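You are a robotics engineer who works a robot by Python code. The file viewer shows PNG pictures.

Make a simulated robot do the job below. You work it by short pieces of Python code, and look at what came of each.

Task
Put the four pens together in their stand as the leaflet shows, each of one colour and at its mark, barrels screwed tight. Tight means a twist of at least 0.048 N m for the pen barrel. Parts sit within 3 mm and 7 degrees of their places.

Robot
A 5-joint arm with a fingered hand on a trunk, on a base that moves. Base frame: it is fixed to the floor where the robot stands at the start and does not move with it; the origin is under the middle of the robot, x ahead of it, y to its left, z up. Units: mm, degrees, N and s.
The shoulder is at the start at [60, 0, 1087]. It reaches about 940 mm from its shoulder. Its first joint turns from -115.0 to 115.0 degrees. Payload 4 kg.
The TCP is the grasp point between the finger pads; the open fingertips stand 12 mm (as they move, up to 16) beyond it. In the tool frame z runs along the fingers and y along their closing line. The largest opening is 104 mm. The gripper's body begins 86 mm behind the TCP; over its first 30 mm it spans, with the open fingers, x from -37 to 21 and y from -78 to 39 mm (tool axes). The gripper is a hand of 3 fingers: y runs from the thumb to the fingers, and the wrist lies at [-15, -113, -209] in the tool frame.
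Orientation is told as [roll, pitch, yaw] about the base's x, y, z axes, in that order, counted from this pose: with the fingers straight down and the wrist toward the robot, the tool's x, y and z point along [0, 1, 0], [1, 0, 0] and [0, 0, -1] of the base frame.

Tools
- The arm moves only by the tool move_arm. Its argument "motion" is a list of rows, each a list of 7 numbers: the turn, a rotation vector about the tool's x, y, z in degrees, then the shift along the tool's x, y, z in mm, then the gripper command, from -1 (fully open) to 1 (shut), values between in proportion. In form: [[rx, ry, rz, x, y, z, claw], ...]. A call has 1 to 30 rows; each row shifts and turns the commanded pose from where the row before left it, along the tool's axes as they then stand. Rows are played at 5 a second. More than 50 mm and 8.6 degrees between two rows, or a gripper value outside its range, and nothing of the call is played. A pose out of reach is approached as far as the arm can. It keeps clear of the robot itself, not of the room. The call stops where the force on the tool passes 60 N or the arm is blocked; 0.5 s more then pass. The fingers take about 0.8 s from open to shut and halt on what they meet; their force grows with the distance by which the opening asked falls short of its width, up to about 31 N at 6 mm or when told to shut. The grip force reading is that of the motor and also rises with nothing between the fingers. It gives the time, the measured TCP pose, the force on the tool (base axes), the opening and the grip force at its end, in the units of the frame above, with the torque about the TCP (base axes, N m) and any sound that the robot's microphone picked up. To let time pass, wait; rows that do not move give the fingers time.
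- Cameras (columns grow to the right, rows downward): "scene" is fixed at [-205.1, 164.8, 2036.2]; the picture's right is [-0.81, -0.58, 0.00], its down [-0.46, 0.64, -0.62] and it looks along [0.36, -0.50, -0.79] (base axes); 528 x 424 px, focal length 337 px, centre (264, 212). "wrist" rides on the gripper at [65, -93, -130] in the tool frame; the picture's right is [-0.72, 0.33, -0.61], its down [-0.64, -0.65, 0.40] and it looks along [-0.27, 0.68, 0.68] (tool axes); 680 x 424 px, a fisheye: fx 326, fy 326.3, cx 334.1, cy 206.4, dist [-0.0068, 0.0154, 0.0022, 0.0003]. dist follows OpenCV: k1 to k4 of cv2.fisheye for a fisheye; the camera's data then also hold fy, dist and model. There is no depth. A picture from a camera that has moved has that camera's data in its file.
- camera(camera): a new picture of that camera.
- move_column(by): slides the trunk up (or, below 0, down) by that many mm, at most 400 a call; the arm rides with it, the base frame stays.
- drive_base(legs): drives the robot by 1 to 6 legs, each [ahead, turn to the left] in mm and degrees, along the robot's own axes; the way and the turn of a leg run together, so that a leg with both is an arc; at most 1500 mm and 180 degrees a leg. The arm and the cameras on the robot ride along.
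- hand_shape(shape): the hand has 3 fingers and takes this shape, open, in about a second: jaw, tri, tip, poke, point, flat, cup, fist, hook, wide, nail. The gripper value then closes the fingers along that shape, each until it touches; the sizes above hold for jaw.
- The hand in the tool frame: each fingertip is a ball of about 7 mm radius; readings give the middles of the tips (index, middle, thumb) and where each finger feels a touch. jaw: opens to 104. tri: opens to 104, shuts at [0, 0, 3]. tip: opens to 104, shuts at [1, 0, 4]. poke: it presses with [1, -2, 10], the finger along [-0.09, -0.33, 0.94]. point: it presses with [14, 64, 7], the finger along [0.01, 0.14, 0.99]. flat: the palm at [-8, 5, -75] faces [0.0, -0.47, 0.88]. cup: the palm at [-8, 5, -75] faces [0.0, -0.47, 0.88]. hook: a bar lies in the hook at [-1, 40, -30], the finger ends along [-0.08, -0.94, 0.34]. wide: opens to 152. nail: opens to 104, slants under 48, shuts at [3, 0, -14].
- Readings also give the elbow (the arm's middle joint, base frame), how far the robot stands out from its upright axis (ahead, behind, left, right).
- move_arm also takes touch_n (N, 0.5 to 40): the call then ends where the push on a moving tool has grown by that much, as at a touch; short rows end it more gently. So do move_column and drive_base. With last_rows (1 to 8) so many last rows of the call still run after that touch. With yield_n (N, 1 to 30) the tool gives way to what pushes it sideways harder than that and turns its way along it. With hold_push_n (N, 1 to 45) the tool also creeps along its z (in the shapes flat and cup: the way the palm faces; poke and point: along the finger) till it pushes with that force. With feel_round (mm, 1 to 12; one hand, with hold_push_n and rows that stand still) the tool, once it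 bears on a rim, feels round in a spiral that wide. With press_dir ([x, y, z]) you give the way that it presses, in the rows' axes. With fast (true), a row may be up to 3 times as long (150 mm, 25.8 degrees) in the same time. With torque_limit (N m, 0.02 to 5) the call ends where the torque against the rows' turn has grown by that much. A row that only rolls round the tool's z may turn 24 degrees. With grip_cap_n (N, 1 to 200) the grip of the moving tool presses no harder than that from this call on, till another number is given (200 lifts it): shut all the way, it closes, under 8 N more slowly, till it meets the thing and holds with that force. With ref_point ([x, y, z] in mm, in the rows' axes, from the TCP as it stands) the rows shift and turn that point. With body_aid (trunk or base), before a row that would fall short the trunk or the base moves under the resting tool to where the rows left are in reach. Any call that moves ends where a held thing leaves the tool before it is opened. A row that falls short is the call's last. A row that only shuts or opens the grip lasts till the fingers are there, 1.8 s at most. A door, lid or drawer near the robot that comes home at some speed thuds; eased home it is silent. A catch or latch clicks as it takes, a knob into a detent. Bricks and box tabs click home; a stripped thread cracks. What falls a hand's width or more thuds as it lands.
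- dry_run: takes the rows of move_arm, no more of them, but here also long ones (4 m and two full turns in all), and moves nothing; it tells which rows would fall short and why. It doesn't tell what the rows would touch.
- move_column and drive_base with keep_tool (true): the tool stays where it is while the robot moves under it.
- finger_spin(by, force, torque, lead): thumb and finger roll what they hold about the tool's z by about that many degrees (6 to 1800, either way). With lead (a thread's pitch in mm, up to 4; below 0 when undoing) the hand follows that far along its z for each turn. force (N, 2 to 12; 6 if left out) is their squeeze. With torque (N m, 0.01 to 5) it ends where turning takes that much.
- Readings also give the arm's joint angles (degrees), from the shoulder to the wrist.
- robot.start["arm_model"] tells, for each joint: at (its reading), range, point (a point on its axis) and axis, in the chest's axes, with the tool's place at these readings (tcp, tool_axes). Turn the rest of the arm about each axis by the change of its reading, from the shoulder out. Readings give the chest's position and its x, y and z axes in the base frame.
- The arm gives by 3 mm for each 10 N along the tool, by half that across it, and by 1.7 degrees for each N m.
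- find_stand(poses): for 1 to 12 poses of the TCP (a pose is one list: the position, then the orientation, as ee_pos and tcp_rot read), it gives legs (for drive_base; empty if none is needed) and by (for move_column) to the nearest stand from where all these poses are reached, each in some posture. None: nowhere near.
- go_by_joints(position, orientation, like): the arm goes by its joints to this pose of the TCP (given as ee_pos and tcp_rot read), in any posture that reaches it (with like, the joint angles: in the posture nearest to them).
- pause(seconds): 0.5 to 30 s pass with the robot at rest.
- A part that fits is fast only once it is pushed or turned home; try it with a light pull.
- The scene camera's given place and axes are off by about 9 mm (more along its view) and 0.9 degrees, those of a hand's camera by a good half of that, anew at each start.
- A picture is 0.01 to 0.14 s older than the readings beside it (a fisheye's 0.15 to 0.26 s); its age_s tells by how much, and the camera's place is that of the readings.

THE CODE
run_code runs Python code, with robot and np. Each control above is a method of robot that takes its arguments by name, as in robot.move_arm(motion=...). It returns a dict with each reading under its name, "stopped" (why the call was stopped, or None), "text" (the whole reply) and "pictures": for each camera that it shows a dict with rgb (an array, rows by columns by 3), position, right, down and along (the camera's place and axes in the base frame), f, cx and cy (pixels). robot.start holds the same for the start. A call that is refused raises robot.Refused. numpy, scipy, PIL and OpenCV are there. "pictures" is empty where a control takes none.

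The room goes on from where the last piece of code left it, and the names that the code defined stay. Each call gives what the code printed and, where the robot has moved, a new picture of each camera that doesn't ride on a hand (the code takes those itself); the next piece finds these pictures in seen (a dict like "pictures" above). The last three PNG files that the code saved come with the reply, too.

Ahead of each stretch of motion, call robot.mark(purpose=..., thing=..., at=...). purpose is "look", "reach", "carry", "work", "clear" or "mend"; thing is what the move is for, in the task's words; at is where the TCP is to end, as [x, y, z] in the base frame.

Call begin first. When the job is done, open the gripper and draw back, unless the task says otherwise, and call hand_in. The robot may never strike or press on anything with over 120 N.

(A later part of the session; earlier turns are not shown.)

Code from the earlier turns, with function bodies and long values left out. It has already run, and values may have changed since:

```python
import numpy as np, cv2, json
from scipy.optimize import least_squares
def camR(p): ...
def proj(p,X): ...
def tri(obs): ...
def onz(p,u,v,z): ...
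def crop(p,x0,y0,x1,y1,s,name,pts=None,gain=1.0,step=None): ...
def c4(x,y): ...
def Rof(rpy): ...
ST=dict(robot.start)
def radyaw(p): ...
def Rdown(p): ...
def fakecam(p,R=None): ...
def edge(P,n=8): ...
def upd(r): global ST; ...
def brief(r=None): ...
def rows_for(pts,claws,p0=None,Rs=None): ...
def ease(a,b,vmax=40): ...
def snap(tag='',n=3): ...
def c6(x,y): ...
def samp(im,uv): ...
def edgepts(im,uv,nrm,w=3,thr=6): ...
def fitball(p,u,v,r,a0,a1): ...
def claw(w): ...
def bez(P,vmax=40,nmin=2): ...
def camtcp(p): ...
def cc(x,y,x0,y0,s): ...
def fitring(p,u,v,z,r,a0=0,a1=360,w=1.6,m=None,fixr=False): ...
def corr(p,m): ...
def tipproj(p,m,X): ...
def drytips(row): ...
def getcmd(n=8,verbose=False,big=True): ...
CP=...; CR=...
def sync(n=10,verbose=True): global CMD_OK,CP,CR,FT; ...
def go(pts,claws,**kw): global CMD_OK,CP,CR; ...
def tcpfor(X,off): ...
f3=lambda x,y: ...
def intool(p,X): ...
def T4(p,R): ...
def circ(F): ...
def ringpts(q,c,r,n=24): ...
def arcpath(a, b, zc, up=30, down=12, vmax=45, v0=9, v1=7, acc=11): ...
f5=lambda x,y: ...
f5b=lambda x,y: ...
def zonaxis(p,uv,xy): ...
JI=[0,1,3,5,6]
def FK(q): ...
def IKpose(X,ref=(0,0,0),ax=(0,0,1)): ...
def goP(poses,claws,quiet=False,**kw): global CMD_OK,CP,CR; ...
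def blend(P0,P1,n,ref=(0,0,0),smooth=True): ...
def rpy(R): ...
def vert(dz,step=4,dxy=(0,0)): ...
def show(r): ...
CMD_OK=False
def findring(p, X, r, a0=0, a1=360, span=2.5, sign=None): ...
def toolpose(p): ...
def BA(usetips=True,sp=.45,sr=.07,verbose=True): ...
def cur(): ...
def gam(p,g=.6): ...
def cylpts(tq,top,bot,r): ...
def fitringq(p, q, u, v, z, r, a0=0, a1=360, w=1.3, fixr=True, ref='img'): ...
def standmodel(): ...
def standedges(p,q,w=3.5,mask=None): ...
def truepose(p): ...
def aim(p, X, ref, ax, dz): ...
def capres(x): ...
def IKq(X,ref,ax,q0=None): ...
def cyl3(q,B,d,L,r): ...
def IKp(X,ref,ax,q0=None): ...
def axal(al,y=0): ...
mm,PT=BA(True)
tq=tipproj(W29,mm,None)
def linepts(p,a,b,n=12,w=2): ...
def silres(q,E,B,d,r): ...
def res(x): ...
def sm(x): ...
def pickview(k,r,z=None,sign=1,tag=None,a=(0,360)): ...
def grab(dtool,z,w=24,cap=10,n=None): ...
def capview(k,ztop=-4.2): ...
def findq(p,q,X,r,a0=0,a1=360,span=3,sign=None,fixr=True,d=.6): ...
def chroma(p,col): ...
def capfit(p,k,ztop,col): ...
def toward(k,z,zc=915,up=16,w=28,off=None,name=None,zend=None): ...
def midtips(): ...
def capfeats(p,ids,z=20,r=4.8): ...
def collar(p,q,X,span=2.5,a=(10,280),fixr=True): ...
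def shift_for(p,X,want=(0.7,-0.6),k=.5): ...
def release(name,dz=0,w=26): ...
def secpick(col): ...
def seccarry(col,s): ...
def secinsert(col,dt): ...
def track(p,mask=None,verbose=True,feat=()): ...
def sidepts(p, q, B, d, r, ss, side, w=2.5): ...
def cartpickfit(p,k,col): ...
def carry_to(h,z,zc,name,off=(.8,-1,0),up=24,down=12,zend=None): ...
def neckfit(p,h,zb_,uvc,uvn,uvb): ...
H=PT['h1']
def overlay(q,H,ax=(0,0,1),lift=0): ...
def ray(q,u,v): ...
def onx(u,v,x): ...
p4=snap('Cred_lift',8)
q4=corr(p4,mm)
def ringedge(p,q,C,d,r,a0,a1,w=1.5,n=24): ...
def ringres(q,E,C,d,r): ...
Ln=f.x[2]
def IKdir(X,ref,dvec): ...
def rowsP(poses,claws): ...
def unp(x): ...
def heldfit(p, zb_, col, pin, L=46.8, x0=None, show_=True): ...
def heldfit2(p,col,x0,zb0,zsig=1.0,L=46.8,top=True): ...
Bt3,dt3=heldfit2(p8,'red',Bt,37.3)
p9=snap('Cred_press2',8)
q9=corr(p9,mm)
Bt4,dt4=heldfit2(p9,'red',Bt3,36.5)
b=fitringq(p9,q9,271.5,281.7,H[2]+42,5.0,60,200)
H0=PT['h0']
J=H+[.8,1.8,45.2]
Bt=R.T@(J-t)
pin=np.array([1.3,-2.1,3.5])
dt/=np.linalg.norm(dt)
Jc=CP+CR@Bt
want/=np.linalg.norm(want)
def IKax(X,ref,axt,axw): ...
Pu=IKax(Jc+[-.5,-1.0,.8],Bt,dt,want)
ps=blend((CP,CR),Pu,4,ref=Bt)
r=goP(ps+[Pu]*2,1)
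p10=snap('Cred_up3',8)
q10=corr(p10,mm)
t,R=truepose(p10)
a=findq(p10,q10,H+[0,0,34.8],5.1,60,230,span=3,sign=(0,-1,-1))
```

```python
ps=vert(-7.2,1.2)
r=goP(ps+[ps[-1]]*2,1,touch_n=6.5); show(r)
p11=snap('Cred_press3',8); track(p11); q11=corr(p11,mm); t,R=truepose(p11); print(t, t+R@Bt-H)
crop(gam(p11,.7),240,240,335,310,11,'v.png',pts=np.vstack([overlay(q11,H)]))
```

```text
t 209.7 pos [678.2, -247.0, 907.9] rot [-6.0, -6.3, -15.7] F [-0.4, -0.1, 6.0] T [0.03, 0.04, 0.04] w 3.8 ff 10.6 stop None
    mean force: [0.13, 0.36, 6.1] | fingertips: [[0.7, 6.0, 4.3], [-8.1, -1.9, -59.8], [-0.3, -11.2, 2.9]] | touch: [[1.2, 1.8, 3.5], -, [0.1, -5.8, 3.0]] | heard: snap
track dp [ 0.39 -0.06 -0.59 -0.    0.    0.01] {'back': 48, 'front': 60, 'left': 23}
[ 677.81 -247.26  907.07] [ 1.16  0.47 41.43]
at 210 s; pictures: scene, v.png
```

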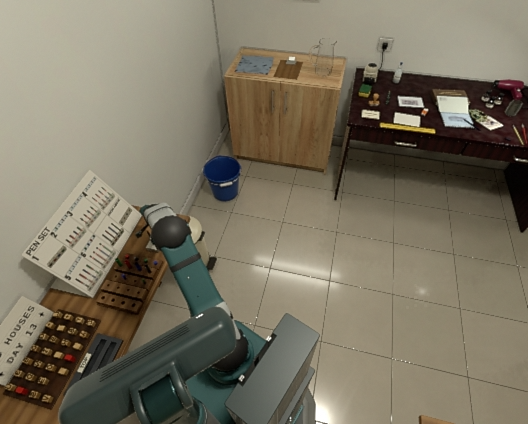

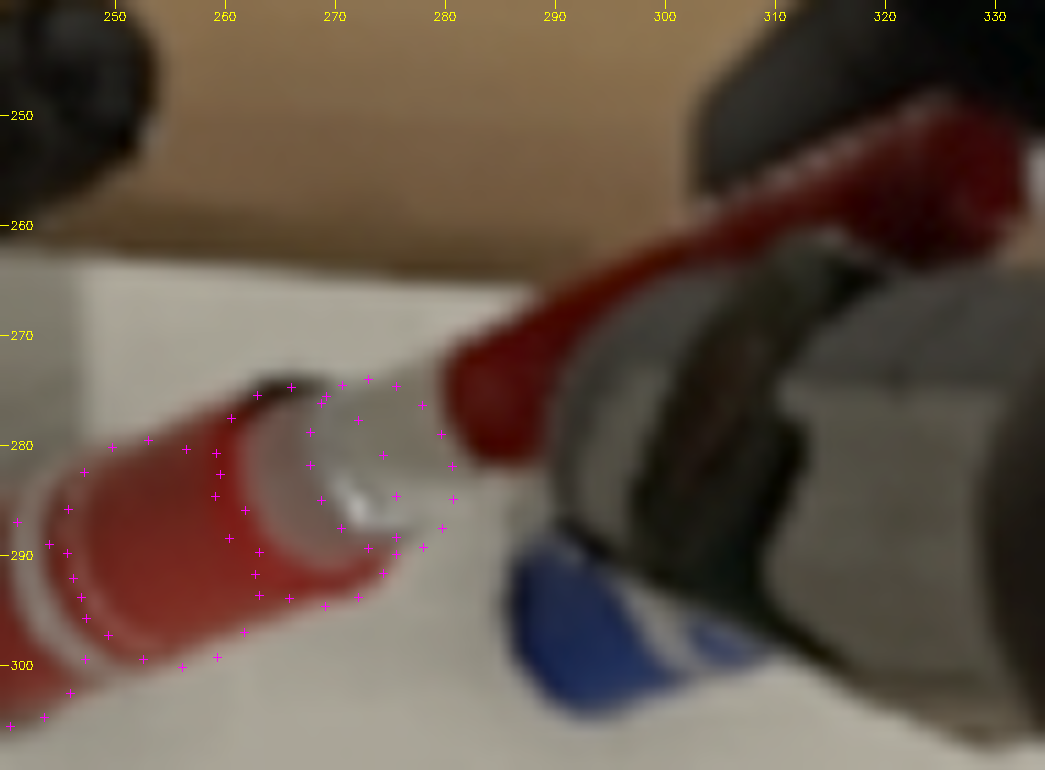

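```python
AXT=np.array([0,-.09,1.]); AXT/=np.linalg.norm(AXT)      # tool direction that is to point straight down
def flow(Pend,zc,up,down,claws,v0=8,v1=4,still=2,vmax=45,s0=.15,s1=.85,**kw):
    if not CMD_OK: sync(verbose=False)
    pts=arcpath(CP,Pend[0],zc,up=up,down=down,v0=v0,v1=v1,vmax=vmax)
    a0=CR.T@np.array([0,0,-1.]); a1=Pend[1].T@np.array([0,0,-1.]); n=len(pts); ps=[]
    for i,X in enumerate(pts):
        s=sm(np.clip(((i+1)/n-s0)/(s1-s0),0,1)); ps.append(IKpose(X,(0,0,0),a0+(a1-a0)*s))
    ps[-1]=Pend; ps+= [Pend]*still
    r=goP(ps,claws if np.isscalar(claws) else [claws[min(i,len(claws)-1)] for i in range(len(ps))],**kw); show(r); return r
robot.mark(purpose='clear',thing='red cartridge',at=[float(CP[0]),float(CP[1]),float(CP[2]+30)])
ps=[(CP+[-.5,-.2,1.7],CR),(CP+[-1,-.4,3.2],CR)]
r=goP(ps+[ps[-1]]*2,[1,1,claw(22),claw(22)]); show(r)
PINC=np.array([.7,-1.3,3.4])
X=PT['Cblue'].copy(); X[2]=837.4
Pg=IKpose(X,PINC,AXT); Ph=(Pg[0]+[0,0,23.5],Pg[1]); print(Pg[0],rpy(Pg[1]))
robot.mark(purpose='reach',thing='blue cartridge',at=[float(v) for v in Pg[0]])
flow(Ph,944,28,12,claw(22))
p=snap('overCblue',6); B=cartpickfit(p,'Cblue','blue')
```

```text
t 211.6 pos [676.0, -247.1, 906.3] rot [-6.1, -6.2, -15.7] F [-0.2, 0.8, 1.1] T [0.02, 0.02, 0.0] w 23.2 ff 0.0 stop None
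    mean force: [0.22, -0.15, -0.16] | fingertips: [[-0.2, 19.4, 4.1], [-8.9, -4.3, -49.9], [0.3, -19.4, 3.2]]
[633.39 -22.02 840.9 ] [-0.   -5.14 -3.74]
t 214.9 pos [634.5, -22.4, 865.7] rot [-0.1, -5.3, -3.7] F [-0.4, -0.6, 0.1] T [-0.02, 0.02, 0.0] w 22.9 ff 0.1 stop None
    mean force: [0.34, 0.02, 0.42] | fingertips: [[0.1, 18.1, 4.0], [-9.0, -3.9, -47.5], [0.3, -19.4, 3.2]]
hole [  1.     0.52 -28.04] 5.04 axis [0.81 0.46 0.  ] r 4.09 8 6
at 215 s; pictures: scene, v.png
```

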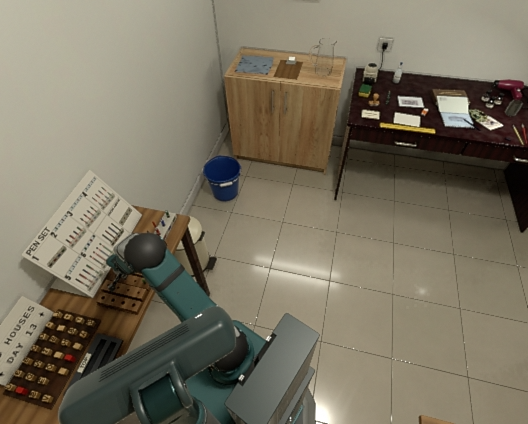

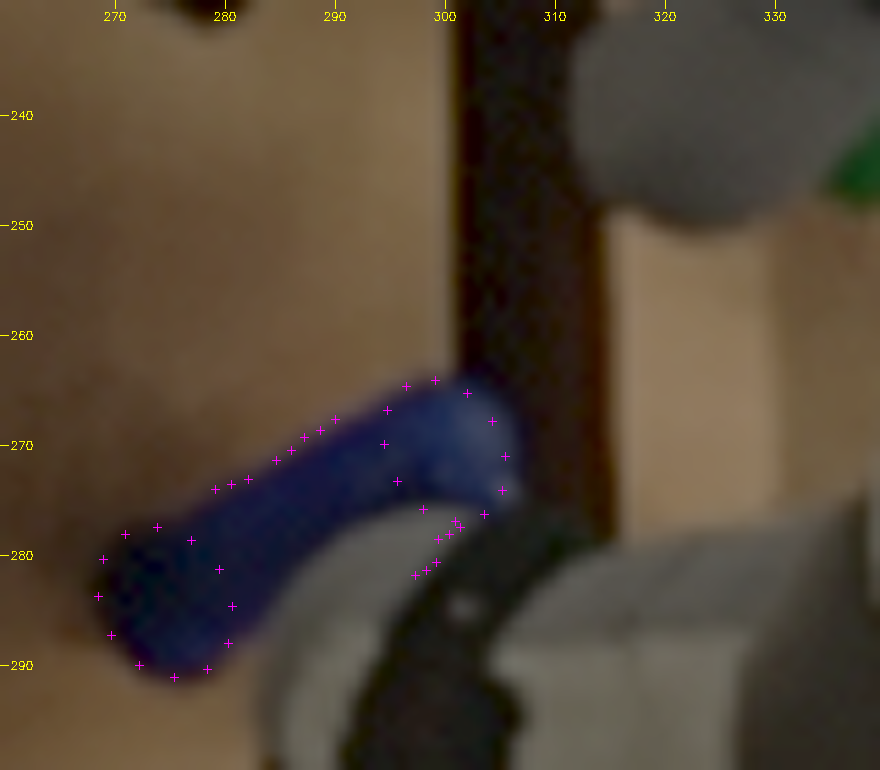

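```python
def grabP(p,X,pin,axt,w,cap,k=.5,n=4):
    t,R=toolpose(p); e=CP-t; print('cmd-read',e)
    Pg=IKpose(np.array(X)+k*e*[1,1,0],pin,axt); P0=(CP.copy(),CR); ps=[]
    for i in range(1,n+1):
        s=.5*sm(i/n)+.5*i/n; ps.append((np.r_[P0[0][:2]+(Pg[0][:2]-P0[0][:2])*min(1,i/2),P0[0][2]+(Pg[0][2]-P0[0][2])*s],Pg[1]))
    r=goP(ps+[Pg,Pg],[claw(w)]*(n+1)+[1],grip_cap_n=cap); show(r)
    p=snap('grip',4); print('read',toolpose(p)[0],'cmd',CP); return p
t,R=toolpose(p); X=B+R@np.array([-.2,.2,0]); X[2]=837.4
p=grabP(p,X,PINC,AXT,18,9)
t,R=toolpose(p); Bt=R.T@(np.r_[X[:2],804.6]-t); print('end in tool',Bt)
tc=np.array([ST['touch'][0],ST['touch'][2]],float).mean(0); print('pinch',tc)
```

```text
cmd-read [-0.91 -0.71 -0.83]
t 217.3 pos [633.2, -22.6, 841.3] rot [-0.1, -5.2, -3.6] F [-0.3, 0.0, 0.4] T [0.02, 0.01, 0.03] w 9.2 ff 9.5 stop None
    mean force: [-0.18, 0.05, 0.25] | fingertips: [[1.1, 9.2, 3.3], [-7.7, -4.3, -52.2], [0.2, -9.4, 1.9]] | touch: [[1.0, 5.1, 3.5], -, [1.0, -3.9, 3.1]]
read [633.63 -22.35 840.77] cmd [633.93 -22.13 840.9 ]
end in tool [ 1.35 -3.54 36.  ]
pinch [1.  0.6 3.3]
at 217 s; pictures: scene
```

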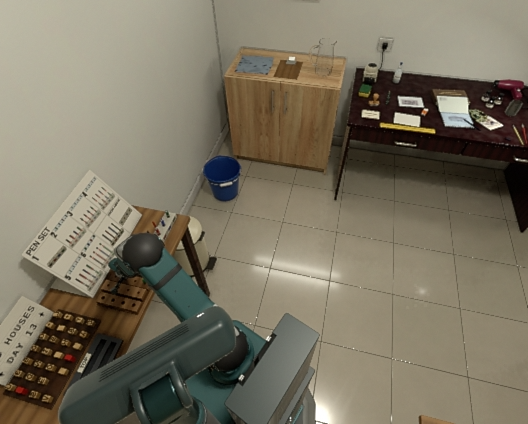

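```python
def cart_hover(h,name,Bt,pin,zc=966):
    ax=Bt-pin; Ph=IKpose(PT[h]+[0,0,53.5],Bt,ax); print(Ph[0],rpy(Ph[1]))
    robot.mark(purpose='carry',thing=name,at=[float(Ph[0][0]),float(Ph[0][1]),float(Ph[0][2]-11.5)])
    flow(Ph,zc,24,12,1,v0=7,v1=3,still=3)
def cart_look(h,col,Bt,tag):
    H=PT[h]; p=snap(tag,8); track(p); q=corr(p,mm); t,R=truepose(p)
    B2,d2=heldfit2(p,col,Bt,Bt[2],zsig=.3,top=False)
    print('cmd-true',CP-t,'end in base',t+R@B2-H,'axis',R@d2,'pinch',t+R@(B2+d2*(B2[2]-3.4))-H)
    sg={'red':(0,-1,-1),'blue':(-1,-1,0),'green':(-1,0,-1),'black':(-1,-1,-1)}[col]
    a=findq(p,q,H+[0,0,34.8],5.1,60,230,span=2,sign=sg); print('collar base',a['c']-H,a.get('sd'))
    b=fitringq(p,q,*proj(q,a['c']+[0,0,7.2]),H[2]+42,5.0,60,200); print('collar top',None if b is None else (b['c']-H,b['sd']))
    crop(gam(p,.7),240,245,320,310,13,'v.png',pts=np.vstack([ringpts(q,a['c'],5.1,12),ringpts(q,a['c']+[0,0,13],2,8),cyl3(tq,B2,d2,Ln,3.85)]))
    return p,B2,d2,a['c']
pin=np.array([1.0,.2,3.3]); Bt=np.array([1.2,-3.0,36.0])
cart_hover('h2','blue cartridge',Bt,pin)
p,B2,d2,cb=cart_look('h2','blue',Bt,'Cblue_over')
```

```text
[ 692.23 -293.96  918.47] [ -0.35  -5.59 -25.78]
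t 221.3 pos [692.7, -292.1, 919.0] rot [-0.2, -5.5, -25.8] F [-1.0, 1.0, 0.1] T [0.0, -0.05, -0.01] w 9.2 ff 9.4 stop None
    mean force: [-0.01, 0.25, 0.23] | fingertips: [[1.1, 9.2, 3.3], [-7.2, -3.0, -58.3], [0.2, -9.4, 1.9]] | touch: [[1.1, 5.5, 3.0], -, [1.1, -3.8, 2.8]]
track dp [-0.22 -0.43 -0.51  0.01  0.01 -0.02] {'back': 68, 'front': 80, 'left': 23}
pin [1.1  0.52 2.9 ] end [ 0.56 -5.02 36.  ] axis [ 0.02  0.17 -0.99] rms 0.96
cmd-true [-0.66 -1.06 -0.08] end in base [-1.37  1.45 53.39] axis [ 0.07 -0.01  1.  ] pinch [ 1.    1.16 85.9 ]
collar base [-0.23  0.17 34.8 ] 0.09
collar top (array([ 0.08,  1.05, 42.  ]), 0.18)
at 221 s; pictures: scene, v.png
```

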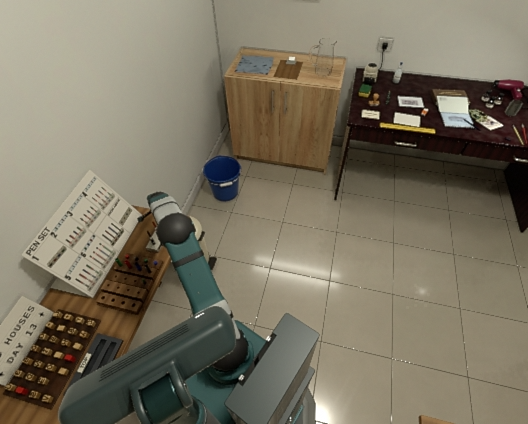

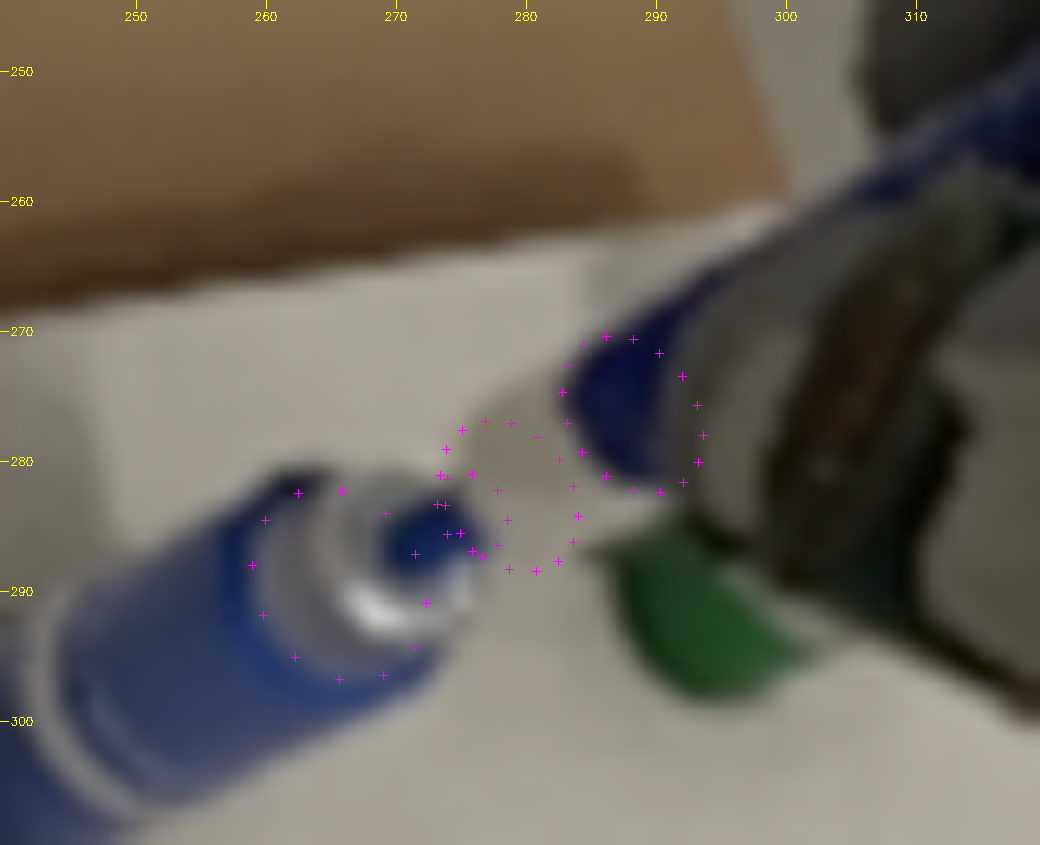

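```python
H=PT['h2']; Bt=np.array([.45,-4.7,36.]); pin=np.array([1.05,.3,3.2])
robot.mark(purpose='work',thing='blue cartridge',at=[692.,-294.,907.])
Pu=IKpose(H+[-.2,.2,50.2],Bt,Bt-pin); print(Pu[0],rpy(Pu[1]),'end moves',Pu[0]+Pu[1]@Bt-CP-CR@Bt)
ps=blend((CP,CR),Pu,3,ref=Bt)
r=goP(ps+[Pu]*2,1); show(r)
p,B2,d2,cb=cart_look('h2','blue',Bt,'Cblue_over2')
```

```text
[ 691.73 -293.73  915.32] [  1.05  -8.67 -27.46] end moves [ 1.65  0.14 -3.14]
t 222.4 pos [691.9, -293.6, 916.7] rot [1.0, -8.8, -27.3] F [0.2, 0.6, -0.3] T [0.01, 0.03, -0.02] w 9.2 ff 8.4 stop None
    mean force: [-0.21, -0.11, 0.01] | fingertips: [[1.1, 9.2, 3.3], [-7.2, -3.0, -58.3], [0.2, -9.4, 1.9]] | touch: [[1.0, 4.5, 3.0], -, [1.6, -3.4, 3.9]]
track dp [ 0.29  0.03 -1.22  0.01  0.01 -0.03] {'back': 65, 'front': 81, 'left': 23}
pin [1.3  0.37 3.45] end [ 0.44 -4.67 36.  ] axis [ 0.03  0.15 -0.99] rms 0.77
cmd-true [-0.6  -0.76 -0.22] end in base [ 0.48  0.88 50.43] axis [0.01 0.01 1.  ] pinch [ 0.67  1.19 83.03]
collar base [-0.23  0.19 34.8 ] 0.15
collar top (array([ 0.02,  0.83, 42.  ]), 0.1)
at 222 s; pictures: scene, v.png
```

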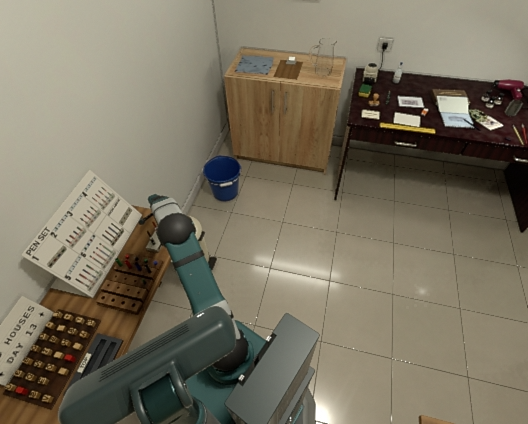

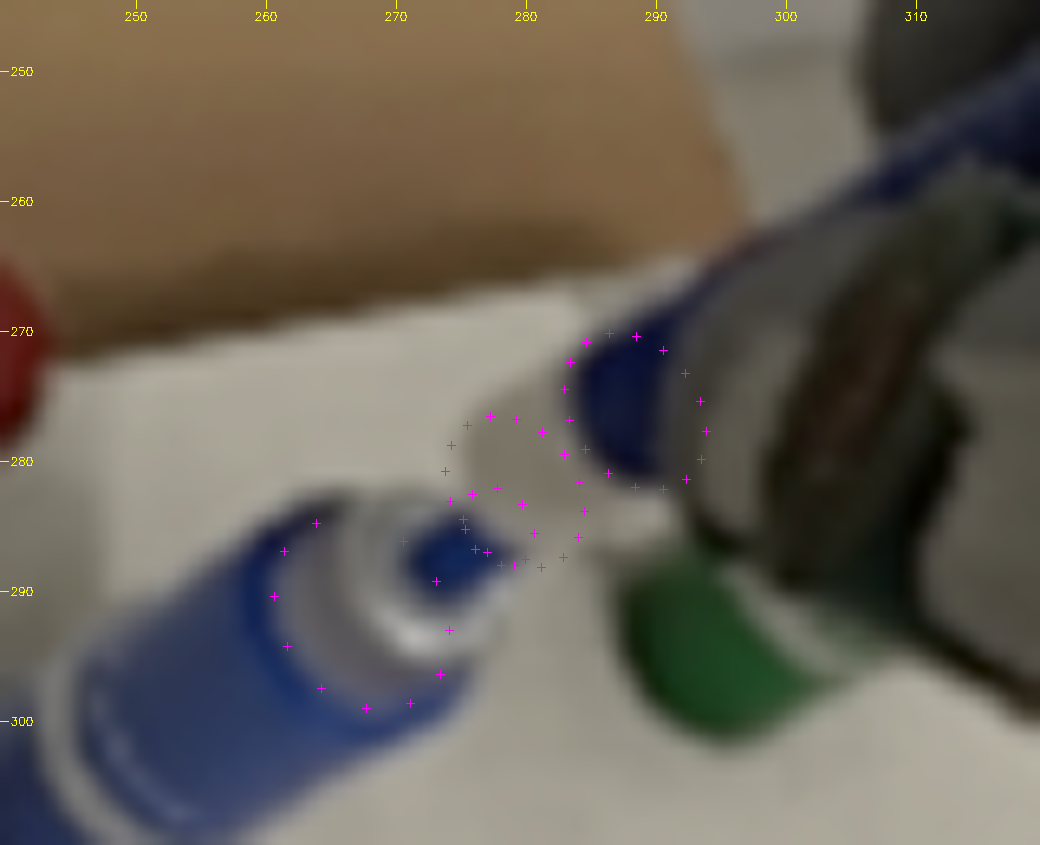

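```python
ps=vert(-8,1.35,dxy=(-.25,-.05))
r=goP(ps,1,touch_n=3.5); show(r)
p,B2,d2,cb=cart_look('h2','blue',Bt,'Cblue_touch')
```

```text
t 224.1 pos [691.7, -294.4, 911.4] rot [0.9, -8.8, -27.3] F [-0.5, -0.4, 2.6] T [0.02, 0.0, 0.02] w 9.2 ff 8.9 stop stopped in row 6: the force on the tool changed by as much as was asked; the commanded pose now lies on the row's line, as far along as the tool got
    fingertips: [[1.1, 9.2, 3.3], [-7.2, -3.0, -58.3], [0.2, -9.4, 1.9]] | touch: [[0.6, 5.2, 3.3], -, [1.0, -3.6, 2.8]] | stopped in row 6: the force on the tool changed by as much as was asked; the commanded pose now lies on the row's line, as far along as the tool got
track dp [0.78 0.97 0.26 0.03 0.   0.01] {'back': 64, 'front': 77, 'left': 23}
pin [0.8  0.5  3.05] end [-2.83 -3.31 36.01] axis [ 0.14  0.11 -0.98] rms 1.6
cmd-true [-0.57 -0.23 -4.24] end in base [-0.11 -3.27 46.6 ] axis [0.02 0.13 0.99] pinch [ 0.67  0.91 78.92]
collar base [ 0.13 -2.82 34.8 ] 0.18
collar top (array([ 0.88, -2.47, 42.  ]), 0.17)
at 224 s; pictures: scene, v.png
```

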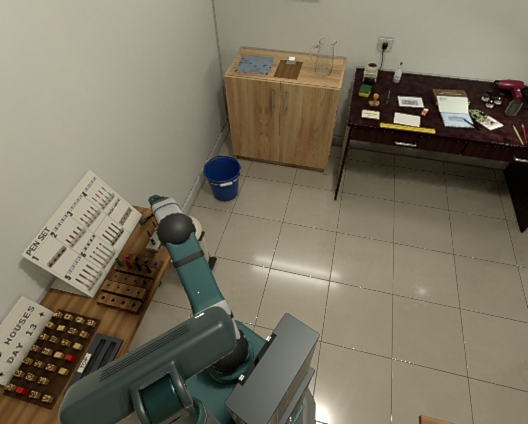

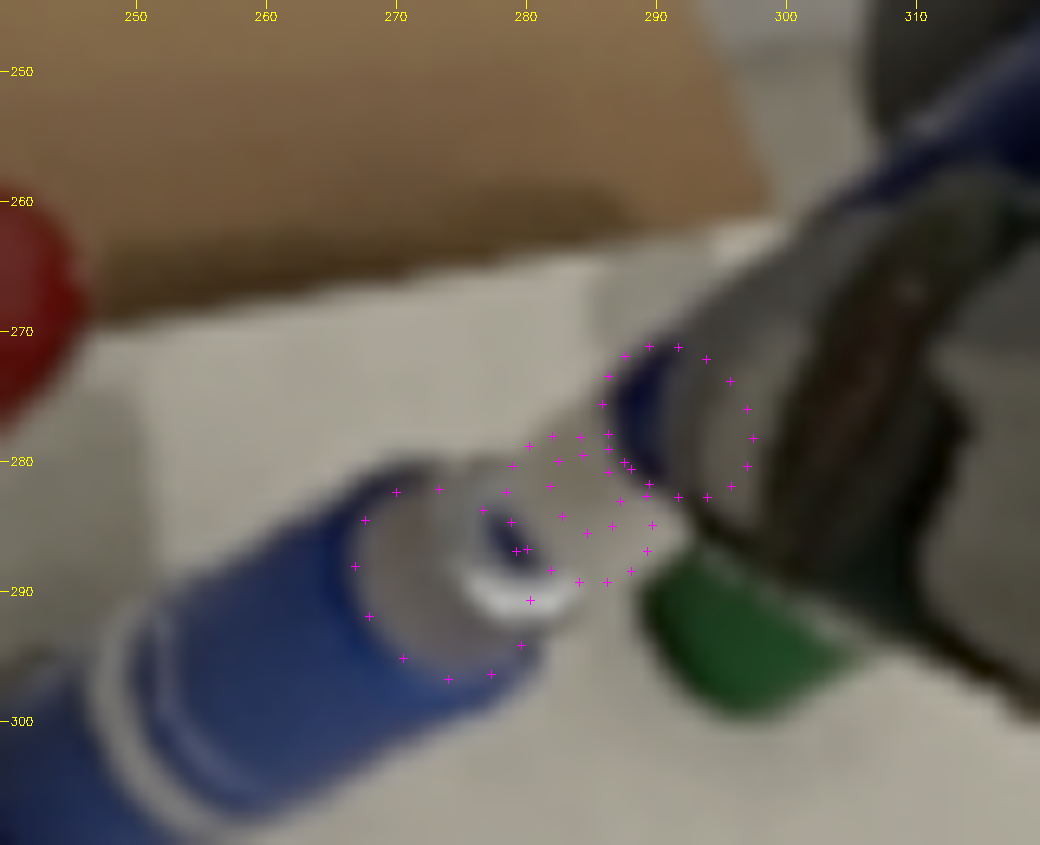

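```python
def straighten(p,J,pin,H,rise=.7,n=4,tag='up',col='blue'):
    if not CMD_OK: sync()
    t,R=truepose(p); Bt=R.T@(J-t); dt=pin-Bt; dt/=np.linalg.norm(dt); print('in tool',Bt,dt,'base',R@dt)
    Jc=CP+CR@Bt; e=Jc-J; print('cmd-true',e)
    Pu=IKax(np.r_[H[:2]+.5*e[:2],Jc[2]+rise],Bt,dt,np.array([0,0,1.])); print(Pu[0],rpy(Pu[1]),'pinch moves',Pu[0]+Pu[1]@pin-CP-CR@pin)
    ps=blend((CP,CR),Pu,n,ref=Bt)
    r=goP(ps+[Pu]*2,1); show(r); return Bt
Bt=straighten(p,H+[.35,-3.3,46.6],np.array([.9,.4,3.2]),H,n=5)
p,B2,d2,cb=cart_look('h2','blue',Bt,'Cblue_up')
```

```text
cmd [ 691.24 -293.83  911.91] [  1.01  -8.66 -27.47] tips [  0.98   9.03   3.    -8.08  -3.19 -57.84   0.02  -8.85   2.1 ] rms 0.22
in tool [-2.65 -2.89 36.07] [ 0.11  0.1  -0.99] base [-0.01  0.11  0.99]
cmd-true [-0.87 -0.2   0.33]
[ 691.42 -294.04  912.73] [  6.16  -5.68 -33.9 ] pinch moves [ 0.23 -0.02  0.88]
t 225.6 pos [691.6, -294.7, 912.5] rot [6.1, -5.7, -33.9] F [0.5, 0.2, 0.7] T [-0.01, 0.02, -0.02] w 9.1 ff 8.7 stop None
    mean force: [0.11, -0.21, 0.77] | fingertips: [[1.1, 9.2, 3.3], [-7.2, -3.0, -58.3], [0.2, -9.4, 1.9]] | touch: [[0.9, 5.2, 3.4], -, [0.8, -3.0, 3.5]]
track dp [ 1.08 -0.    0.09  0.02 -0.   -0.03] {'back': 68, 'front': 73, 'left': 23}
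pin [0.85 0.65 3.45] end [-1.53 -4.39 36.07] axis [ 0.07  0.15 -0.99] rms 0.99
cmd-true [-0.8   0.44  0.68] end in base [-0.23  1.17 46.93] axis [ 0.02 -0.06  1.  ] pinch [ 0.57 -0.68 79.53]
collar base [ 0.31  0.32 34.8 ] 0.1
collar top (array([ 0.73,  0.86, 42.  ]), 0.16)
at 226 s; pictures: scene, v.png
```

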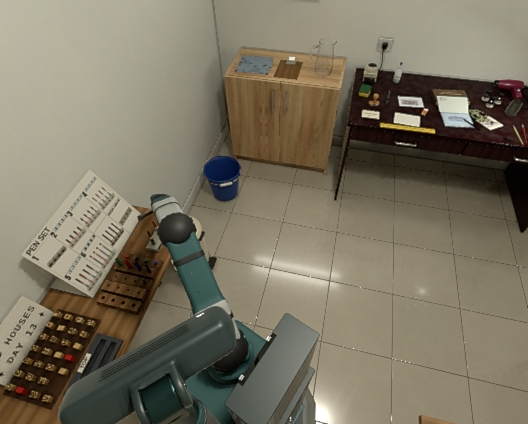

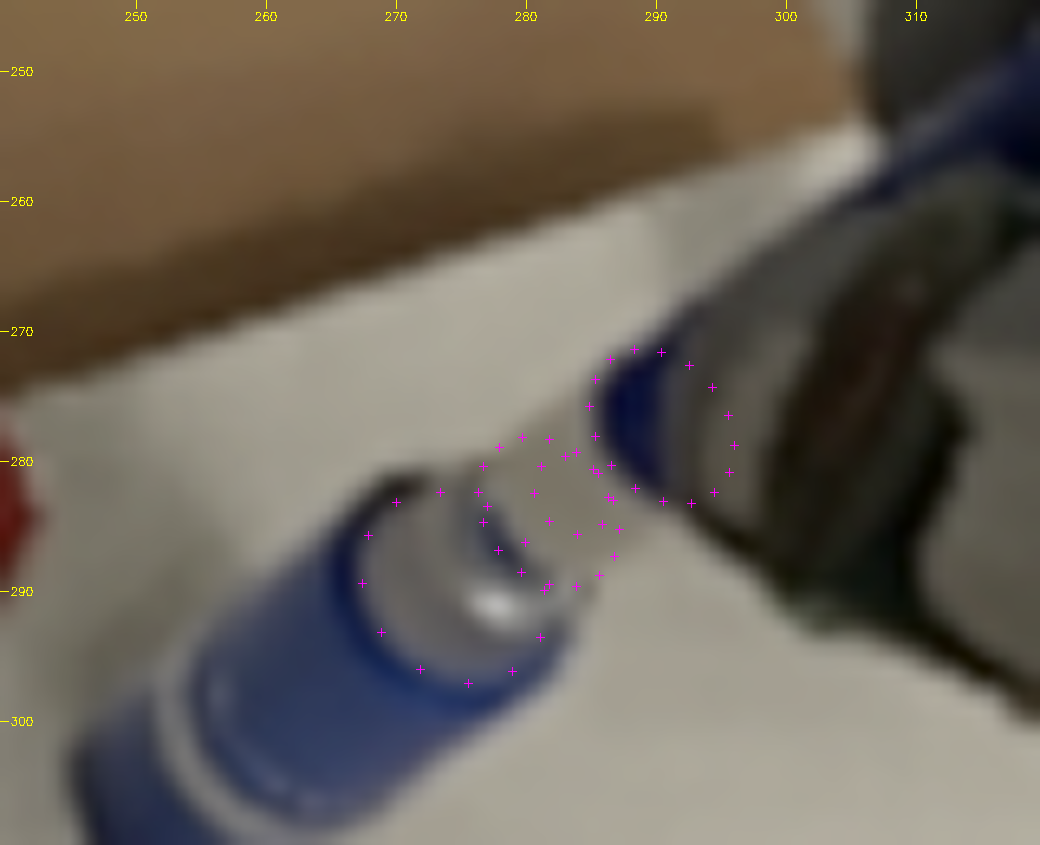

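```python
ps=vert(-10.8,1.2,dxy=(0,.5))
r=goP(ps+[ps[-1]]*2,1,touch_n=7.5,grip_cap_n=10); show(r)
p,B2,d2,cb=cart_look('h2','blue',Bt,'Cblue_press')
```

```text
t 227.7 pos [692.0, -292.4, 910.6] rot [6.2, -5.9, -33.8] F [-0.6, -0.1, 3.2] T [-0.02, -0.02, -0.01] w 8.7 ff 10.3 stop stopped in row 8: the force on the tool changed by as much as was asked; the commanded pose now lies on the row's line, as far along as the tool got
    fingertips: [[1.1, 9.2, 3.3], [-7.2, -3.0, -58.3], [1.4, -8.6, 1.8]] | touch: [[1.0, 3.9, 2.5], -, [0.7, -4.3, 2.6]] | stopped in row 8: the force on the tool changed by as much as was asked; the commanded pose now lies on the row's line, as far along as the tool got
track dp [ 0.03 -0.64 -0.47  0.01  0.01 -0.04] {'back': 65, 'front': 72, 'left': 23}
pin [0.85 0.2  2.55] end [-2.85 -3.18 36.08] axis [ 0.11  0.1  -0.99] rms 1.22
cmd-true [-0.26 -0.03 -7.96] end in base [-0.39  0.35 44.73] axis [-0.    0.01  1.  ] pinch [-0.4   0.52 77.42]
collar base [ 1.94  2.81 34.8 ] 0.17
collar top (array([ 2.61,  3.91, 42.  ]), 0.18)
at 228 s; pictures: scene, v.png
```

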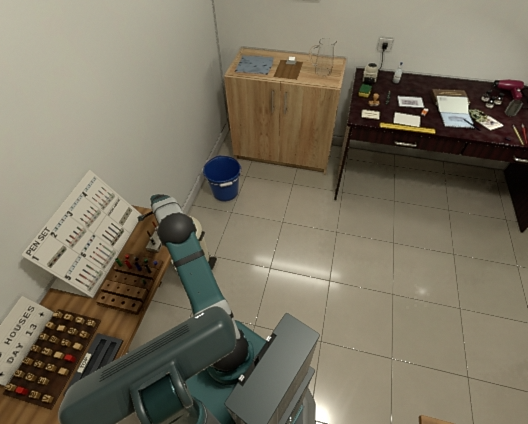

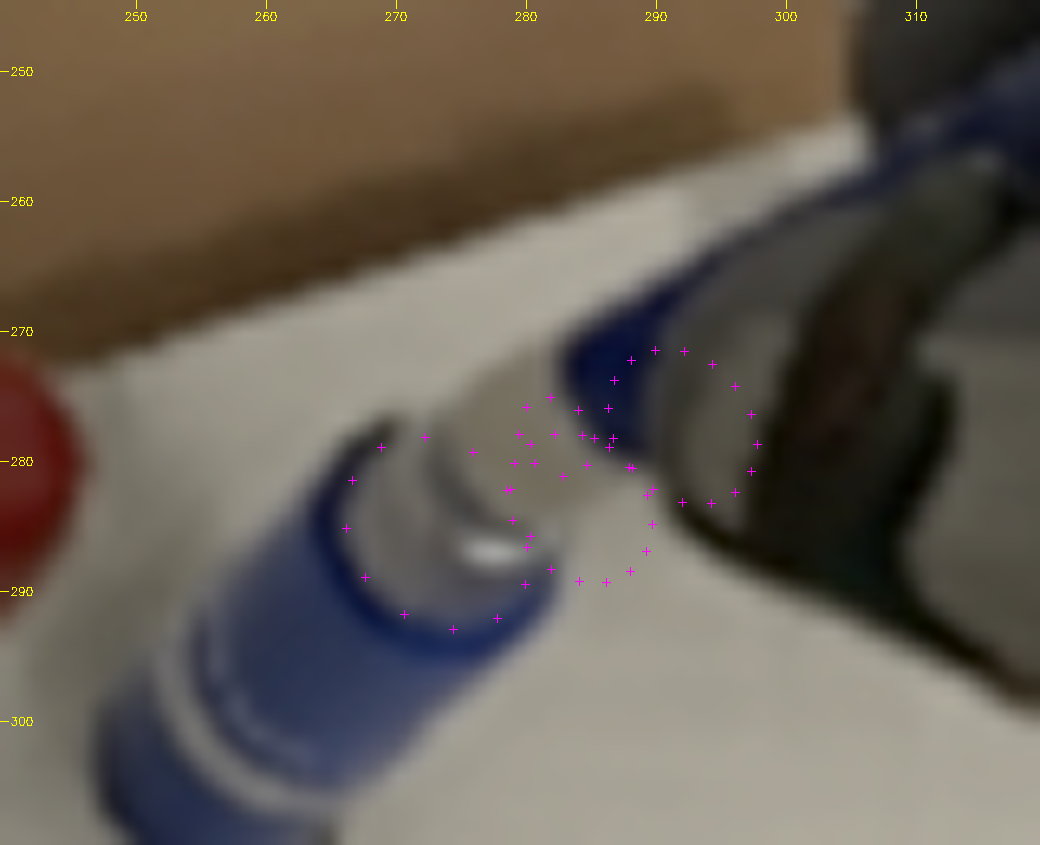

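```python
Bt=straighten(p,H+[2.7,4.3,45.1],np.array([1.1,.2,2.7]),H,n=6,rise=.9)
p,B2,d2,cb=cart_look('h2','blue',Bt,'Cblue_up2')
```

```text
cmd [ 691.67 -293.45  909.12] [  6.18  -5.68 -33.91] tips [  0.97   9.05   2.87  -8.17  -3.01 -58.04   1.05  -8.84   2.05] rms 0.26
in tool [ 2.16 -2.78 36.3 ] [-0.03  0.09 -1.  ] base [-0.09 -0.11  0.99]
cmd-true [-0.13  0.14 -0.77]
[ 692.25 -293.98  910.52] [ -1.8   -5.06 -23.93] pinch moves [ 0.24 -0.68  1.23]
t 229.4 pos [692.7, -292.0, 910.0] rot [-1.6, -5.2, -24.2] F [-0.2, 0.1, 1.0] T [0.0, -0.01, -0.01] w 9.2 ff 9.7 stop None
    mean force: [0.16, -0.33, 0.74] | fingertips: [[1.1, 9.2, 3.3], [-7.2, -3.0, -58.3], [1.4, -8.6, 1.8]] | touch: [[0.5, 3.4, 3.1], -, [1.7, -4.1, 1.6]]
track dp [ 0.14 -0.   -0.55 -0.    0.    0.07] {'back': 64, 'front': 77, 'left': 23}
pin [1.1  0.12 2.35] end [ 1.9  -3.59 36.28] axis [-0.02  0.11 -0.99] rms 1.24
cmd-true [-0.26 -1.13  0.27] end in base [-0.47  1.34 44.91] axis [ 0.02 -0.    1.  ] pinch [ 0.11  1.26 77.78]
collar base [ 0.36  1.14 34.8 ] 0.07
collar top (array([ 0.33,  0.51, 42.  ]), 0.25)
at 229 s; pictures: scene, v.png
```

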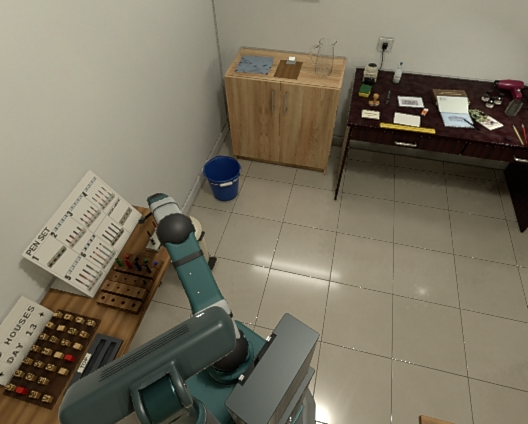

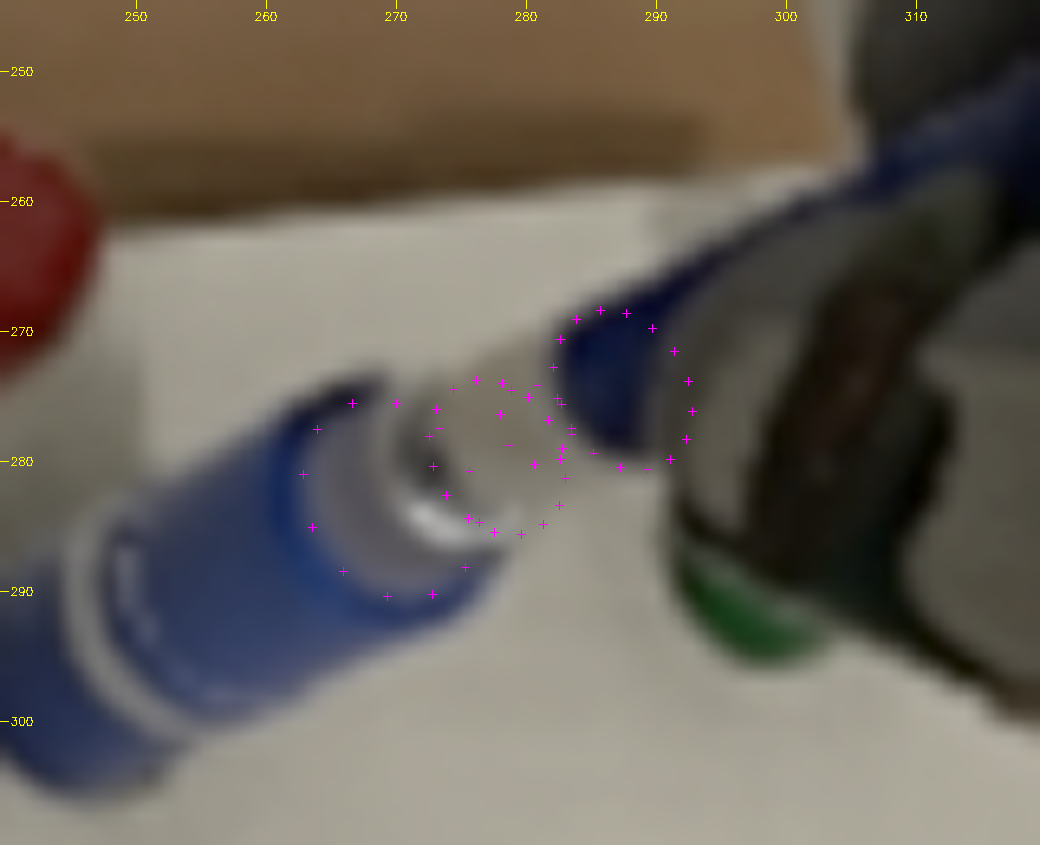

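```python
ps=vert(-9.6,1.2)
r=goP(ps+[ps[-1]]*2,1,touch_n=8); show(r)
p,B2,d2,cb=cart_look('h2','blue',Bt,'Cblue_press2')
```

```text
t 231.6 pos [691.7, -294.8, 909.1] rot [-1.7, -5.6, -24.0] F [0.0, -0.6, 1.9] T [0.03, -0.01, 0.02] w 9.8 ff 10.0 stop stopped in row 8: the force on the tool changed by as much as was asked; the commanded pose now lies on the row's line, as far along as the tool got
    fingertips: [[1.1, 9.2, 3.3], [-7.2, -3.0, -58.3], [1.4, -8.6, 1.8]] | touch: [[1.6, 4.1, 3.0], -, [0.9, -4.1, 2.6]] | heard: snap | stopped in row 8: the force on the tool changed by as much as was asked; the commanded pose now lies on the row's line, as far along as the tool got
track dp [ 0.78  0.64 -1.32  0.02  0.   -0.05] {'back': 64, 'front': 75, 'left': 23}
pin [1.25 0.3  2.8 ] end [ 0.1  -3.5  36.29] axis [ 0.03  0.11 -0.99] rms 1.05
cmd-true [ 0.19 -0.39 -6.  ] end in base [-1.4  -1.18 41.64] axis [0.04 0.05 1.  ] pinch [-0.09  0.51 74.45]
collar base [-0.69 -0.81 34.8 ] 0.09
collar top (array([-0.69, -0.23, 42.  ]), 0.21)
at 232 s; pictures: scene, v.png
```

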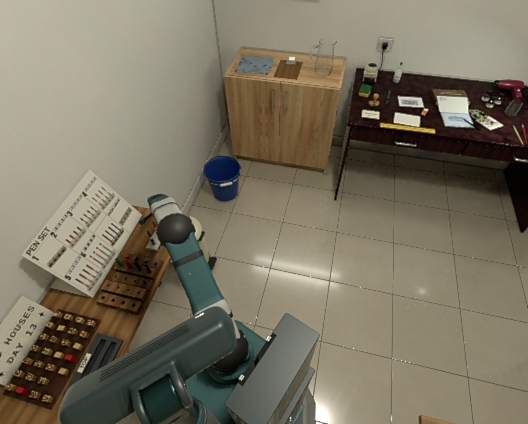

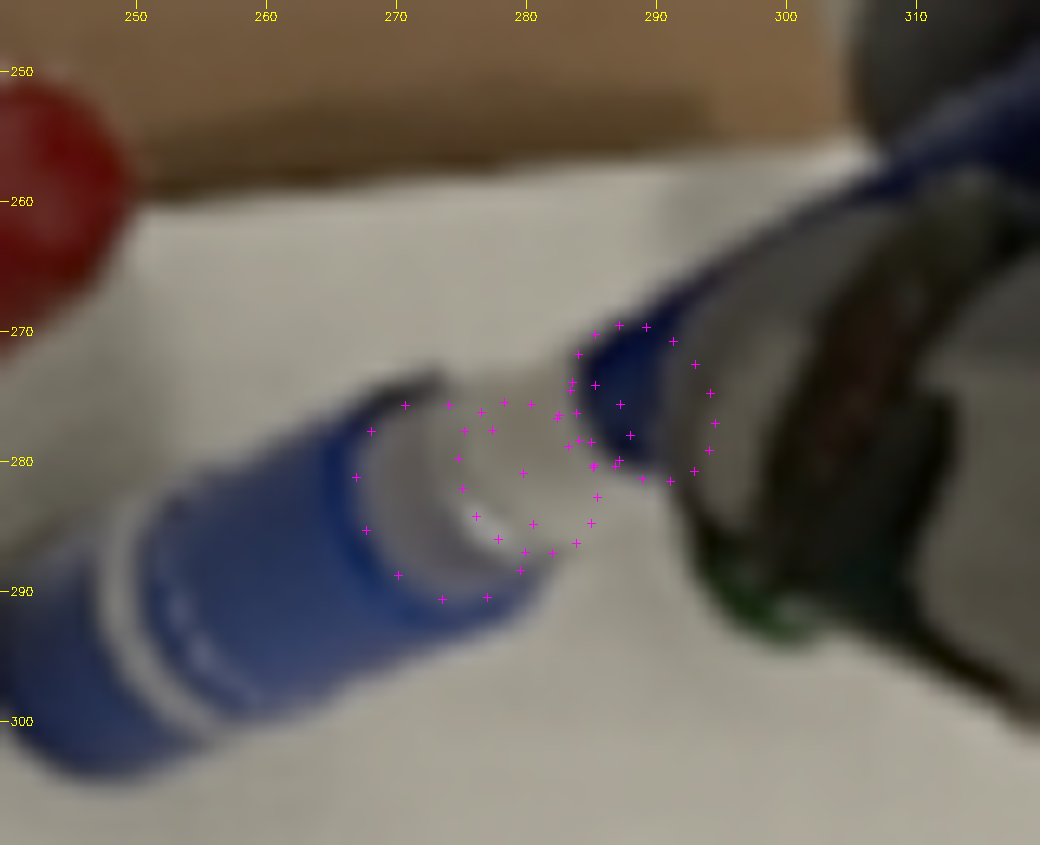

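```python
sync(verbose=False)
robot.mark(purpose='clear',thing='blue cartridge',at=[float(CP[0]),float(CP[1]),float(CP[2]+30)])
ps=[(CP+[0,0,1.0],CR)]
r=goP(ps+[ps[-1]]*2,[1,claw(22),claw(22)]); show(r)
AXT=np.array([0,-.11,1.]); AXT/=np.linalg.norm(AXT)
PINC=np.array([.7,-.5,3.3])
X=PT['Cgreen'].copy(); X[2]=836.0
Pg=IKpose(X,PINC,AXT); Ph=(Pg[0]+[0,0,25],Pg[1]); print(Pg[0],rpy(Pg[1]))
robot.mark(purpose='reach',thing='green cartridge',at=[float(v) for v in Pg[0]])
flow(Ph,946,28,12,claw(22),still=3)
p=snap('overCgreen',6); B=cartpickfit(p,'Cgreen','green')
```

```text
t 232.8 pos [692.0, -294.7, 907.5] rot [-1.7, -4.9, -24.1] F [0.7, 0.2, -0.2] T [-0.03, -0.03, 0.05] w 21.0 ff 0.1 stop None
    mean force: [-0.36, -0.11, 0.36] | fingertips: [[0.3, 18.0, 4.5], [-7.8, -4.0, -51.3], [0.1, -19.7, 3.3]]
[552.03 -52.9  839.33] [-0.   -6.28 -7.93]
t 236.5 pos [551.2, -52.8, 864.1] rot [0.0, -6.0, -7.8] F [0.4, -0.9, -0.5] T [-0.03, 0.02, 0.0] w 20.6 ff 0.0 stop None
    mean force: [0.12, -0.38, -0.03] | fingertips: [[0.3, 18.0, 4.5], [-9.0, -3.8, -47.1], [0.1, -19.7, 3.3]]
hole [ -1.35   0.04 -28.14] 4.58 axis [-1.26  0.25  0.  ] r 3.86 12 6
at 237 s; pictures: scene, v.png
```

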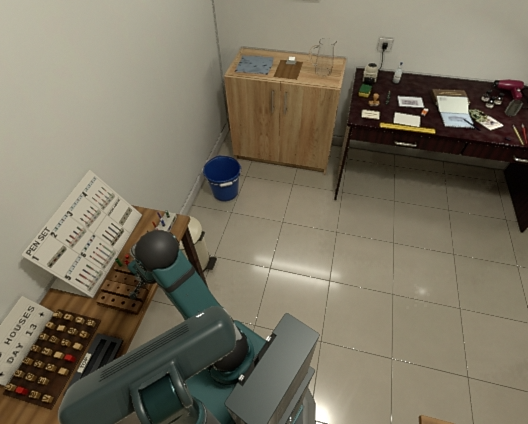

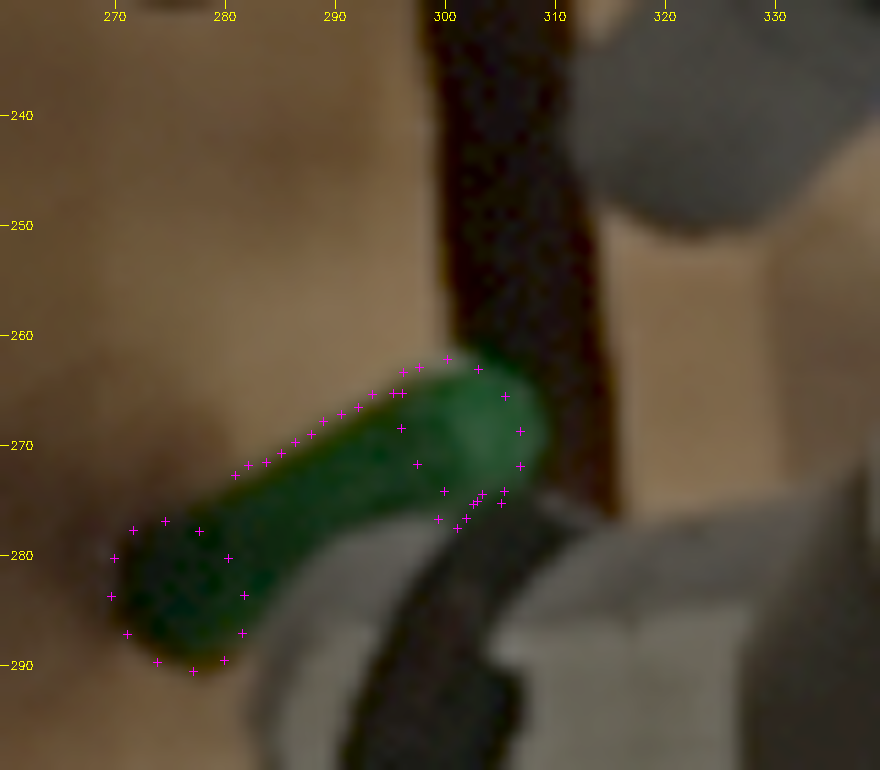

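```python
t,R=toolpose(p); X=B+R@np.array([-.4,.5,0]); X[2]=836.0
p=grabP(p,X,PINC,AXT,18,9.5)
t,R=toolpose(p); Bt=R.T@(np.r_[X[:2],804.6]-t); print('end in tool',Bt)
tc=np.array([ST['touch'][0],ST['touch'][2]],float).mean(0); print('pinch',tc)
assert abs(tc[0]-.7)<1.5
pin=np.array([tc[0],tc[1]-.2,3.3]); Bt=np.array([.5*(Bt[0]+tc[0]),pin[1]-.13*(Bt[2]-3.3),Bt[2]])
cart_hover('h3','green cartridge',Bt,pin,zc=964)
p,B2,d2,cb=cart_look('h3','green',Bt,'Cgreen_over')
```

```text
cmd-read [ 1.07 -0.19  0.49]
t 238.9 pos [552.4, -53.8, 839.5] rot [-0.1, -6.1, -8.0] F [0.2, -0.6, 0.4] T [0.0, -0.02, 0.01] w 7.2 ff 4.5 stop None
    mean force: [0.31, -0.1, 0.08] | fingertips: [[1.1, 7.4, 2.9], [-8.9, -4.1, -52.4], [0.7, -10.4, 1.5]] | touch: [[1.6, 3.7, 3.2], -, [2.3, -5.4, 2.2]]
read [552.32 -53.29 840.09] cmd [551.75 -53.21 839.33]
end in tool [ 0.81 -5.01 35.16]
pinch [ 1.95 -0.85  2.7 ]
[ 710.7  -341.9   917.84] [  1.02  -7.41 -30.18]
t 243.1 pos [711.0, -342.4, 917.9] rot [1.1, -7.7, -30.2] F [0.0, 0.0, -0.2] T [0.01, -0.01, 0.0] w 5.9 ff 4.7 stop None
    mean force: [-0.04, 0.12, 0.05] | fingertips: [[1.3, 9.4, 4.1], [-8.5, -3.2, -57.1], [-0.4, -9.9, 3.0]] | touch: [[3.1, 4.3, 3.9], -, [1.8, -4.4, 3.0]]
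track dp [ 0.02  0.01 -0.45  0.01  0.01 -0.03] {'back': 75, 'front': 93}
pin [ 2.45 -0.    3.45] end [ 3.06 -5.05 35.16] axis [-0.02  0.16 -0.99] rms 0.46
cmd-true [-0.36  0.16  0.  ] end in base [ 1.53  1.2  53.55] axis [ 0.   -0.04  1.  ] pinch [ 1.58 -0.22 85.27]
collar base [-0.04 -0.31 34.8 ] 0.13
collar top (array([ 0.23,  0.21, 42.  ]), 0.2)
at 243 s; pictures: scene, v.png
```

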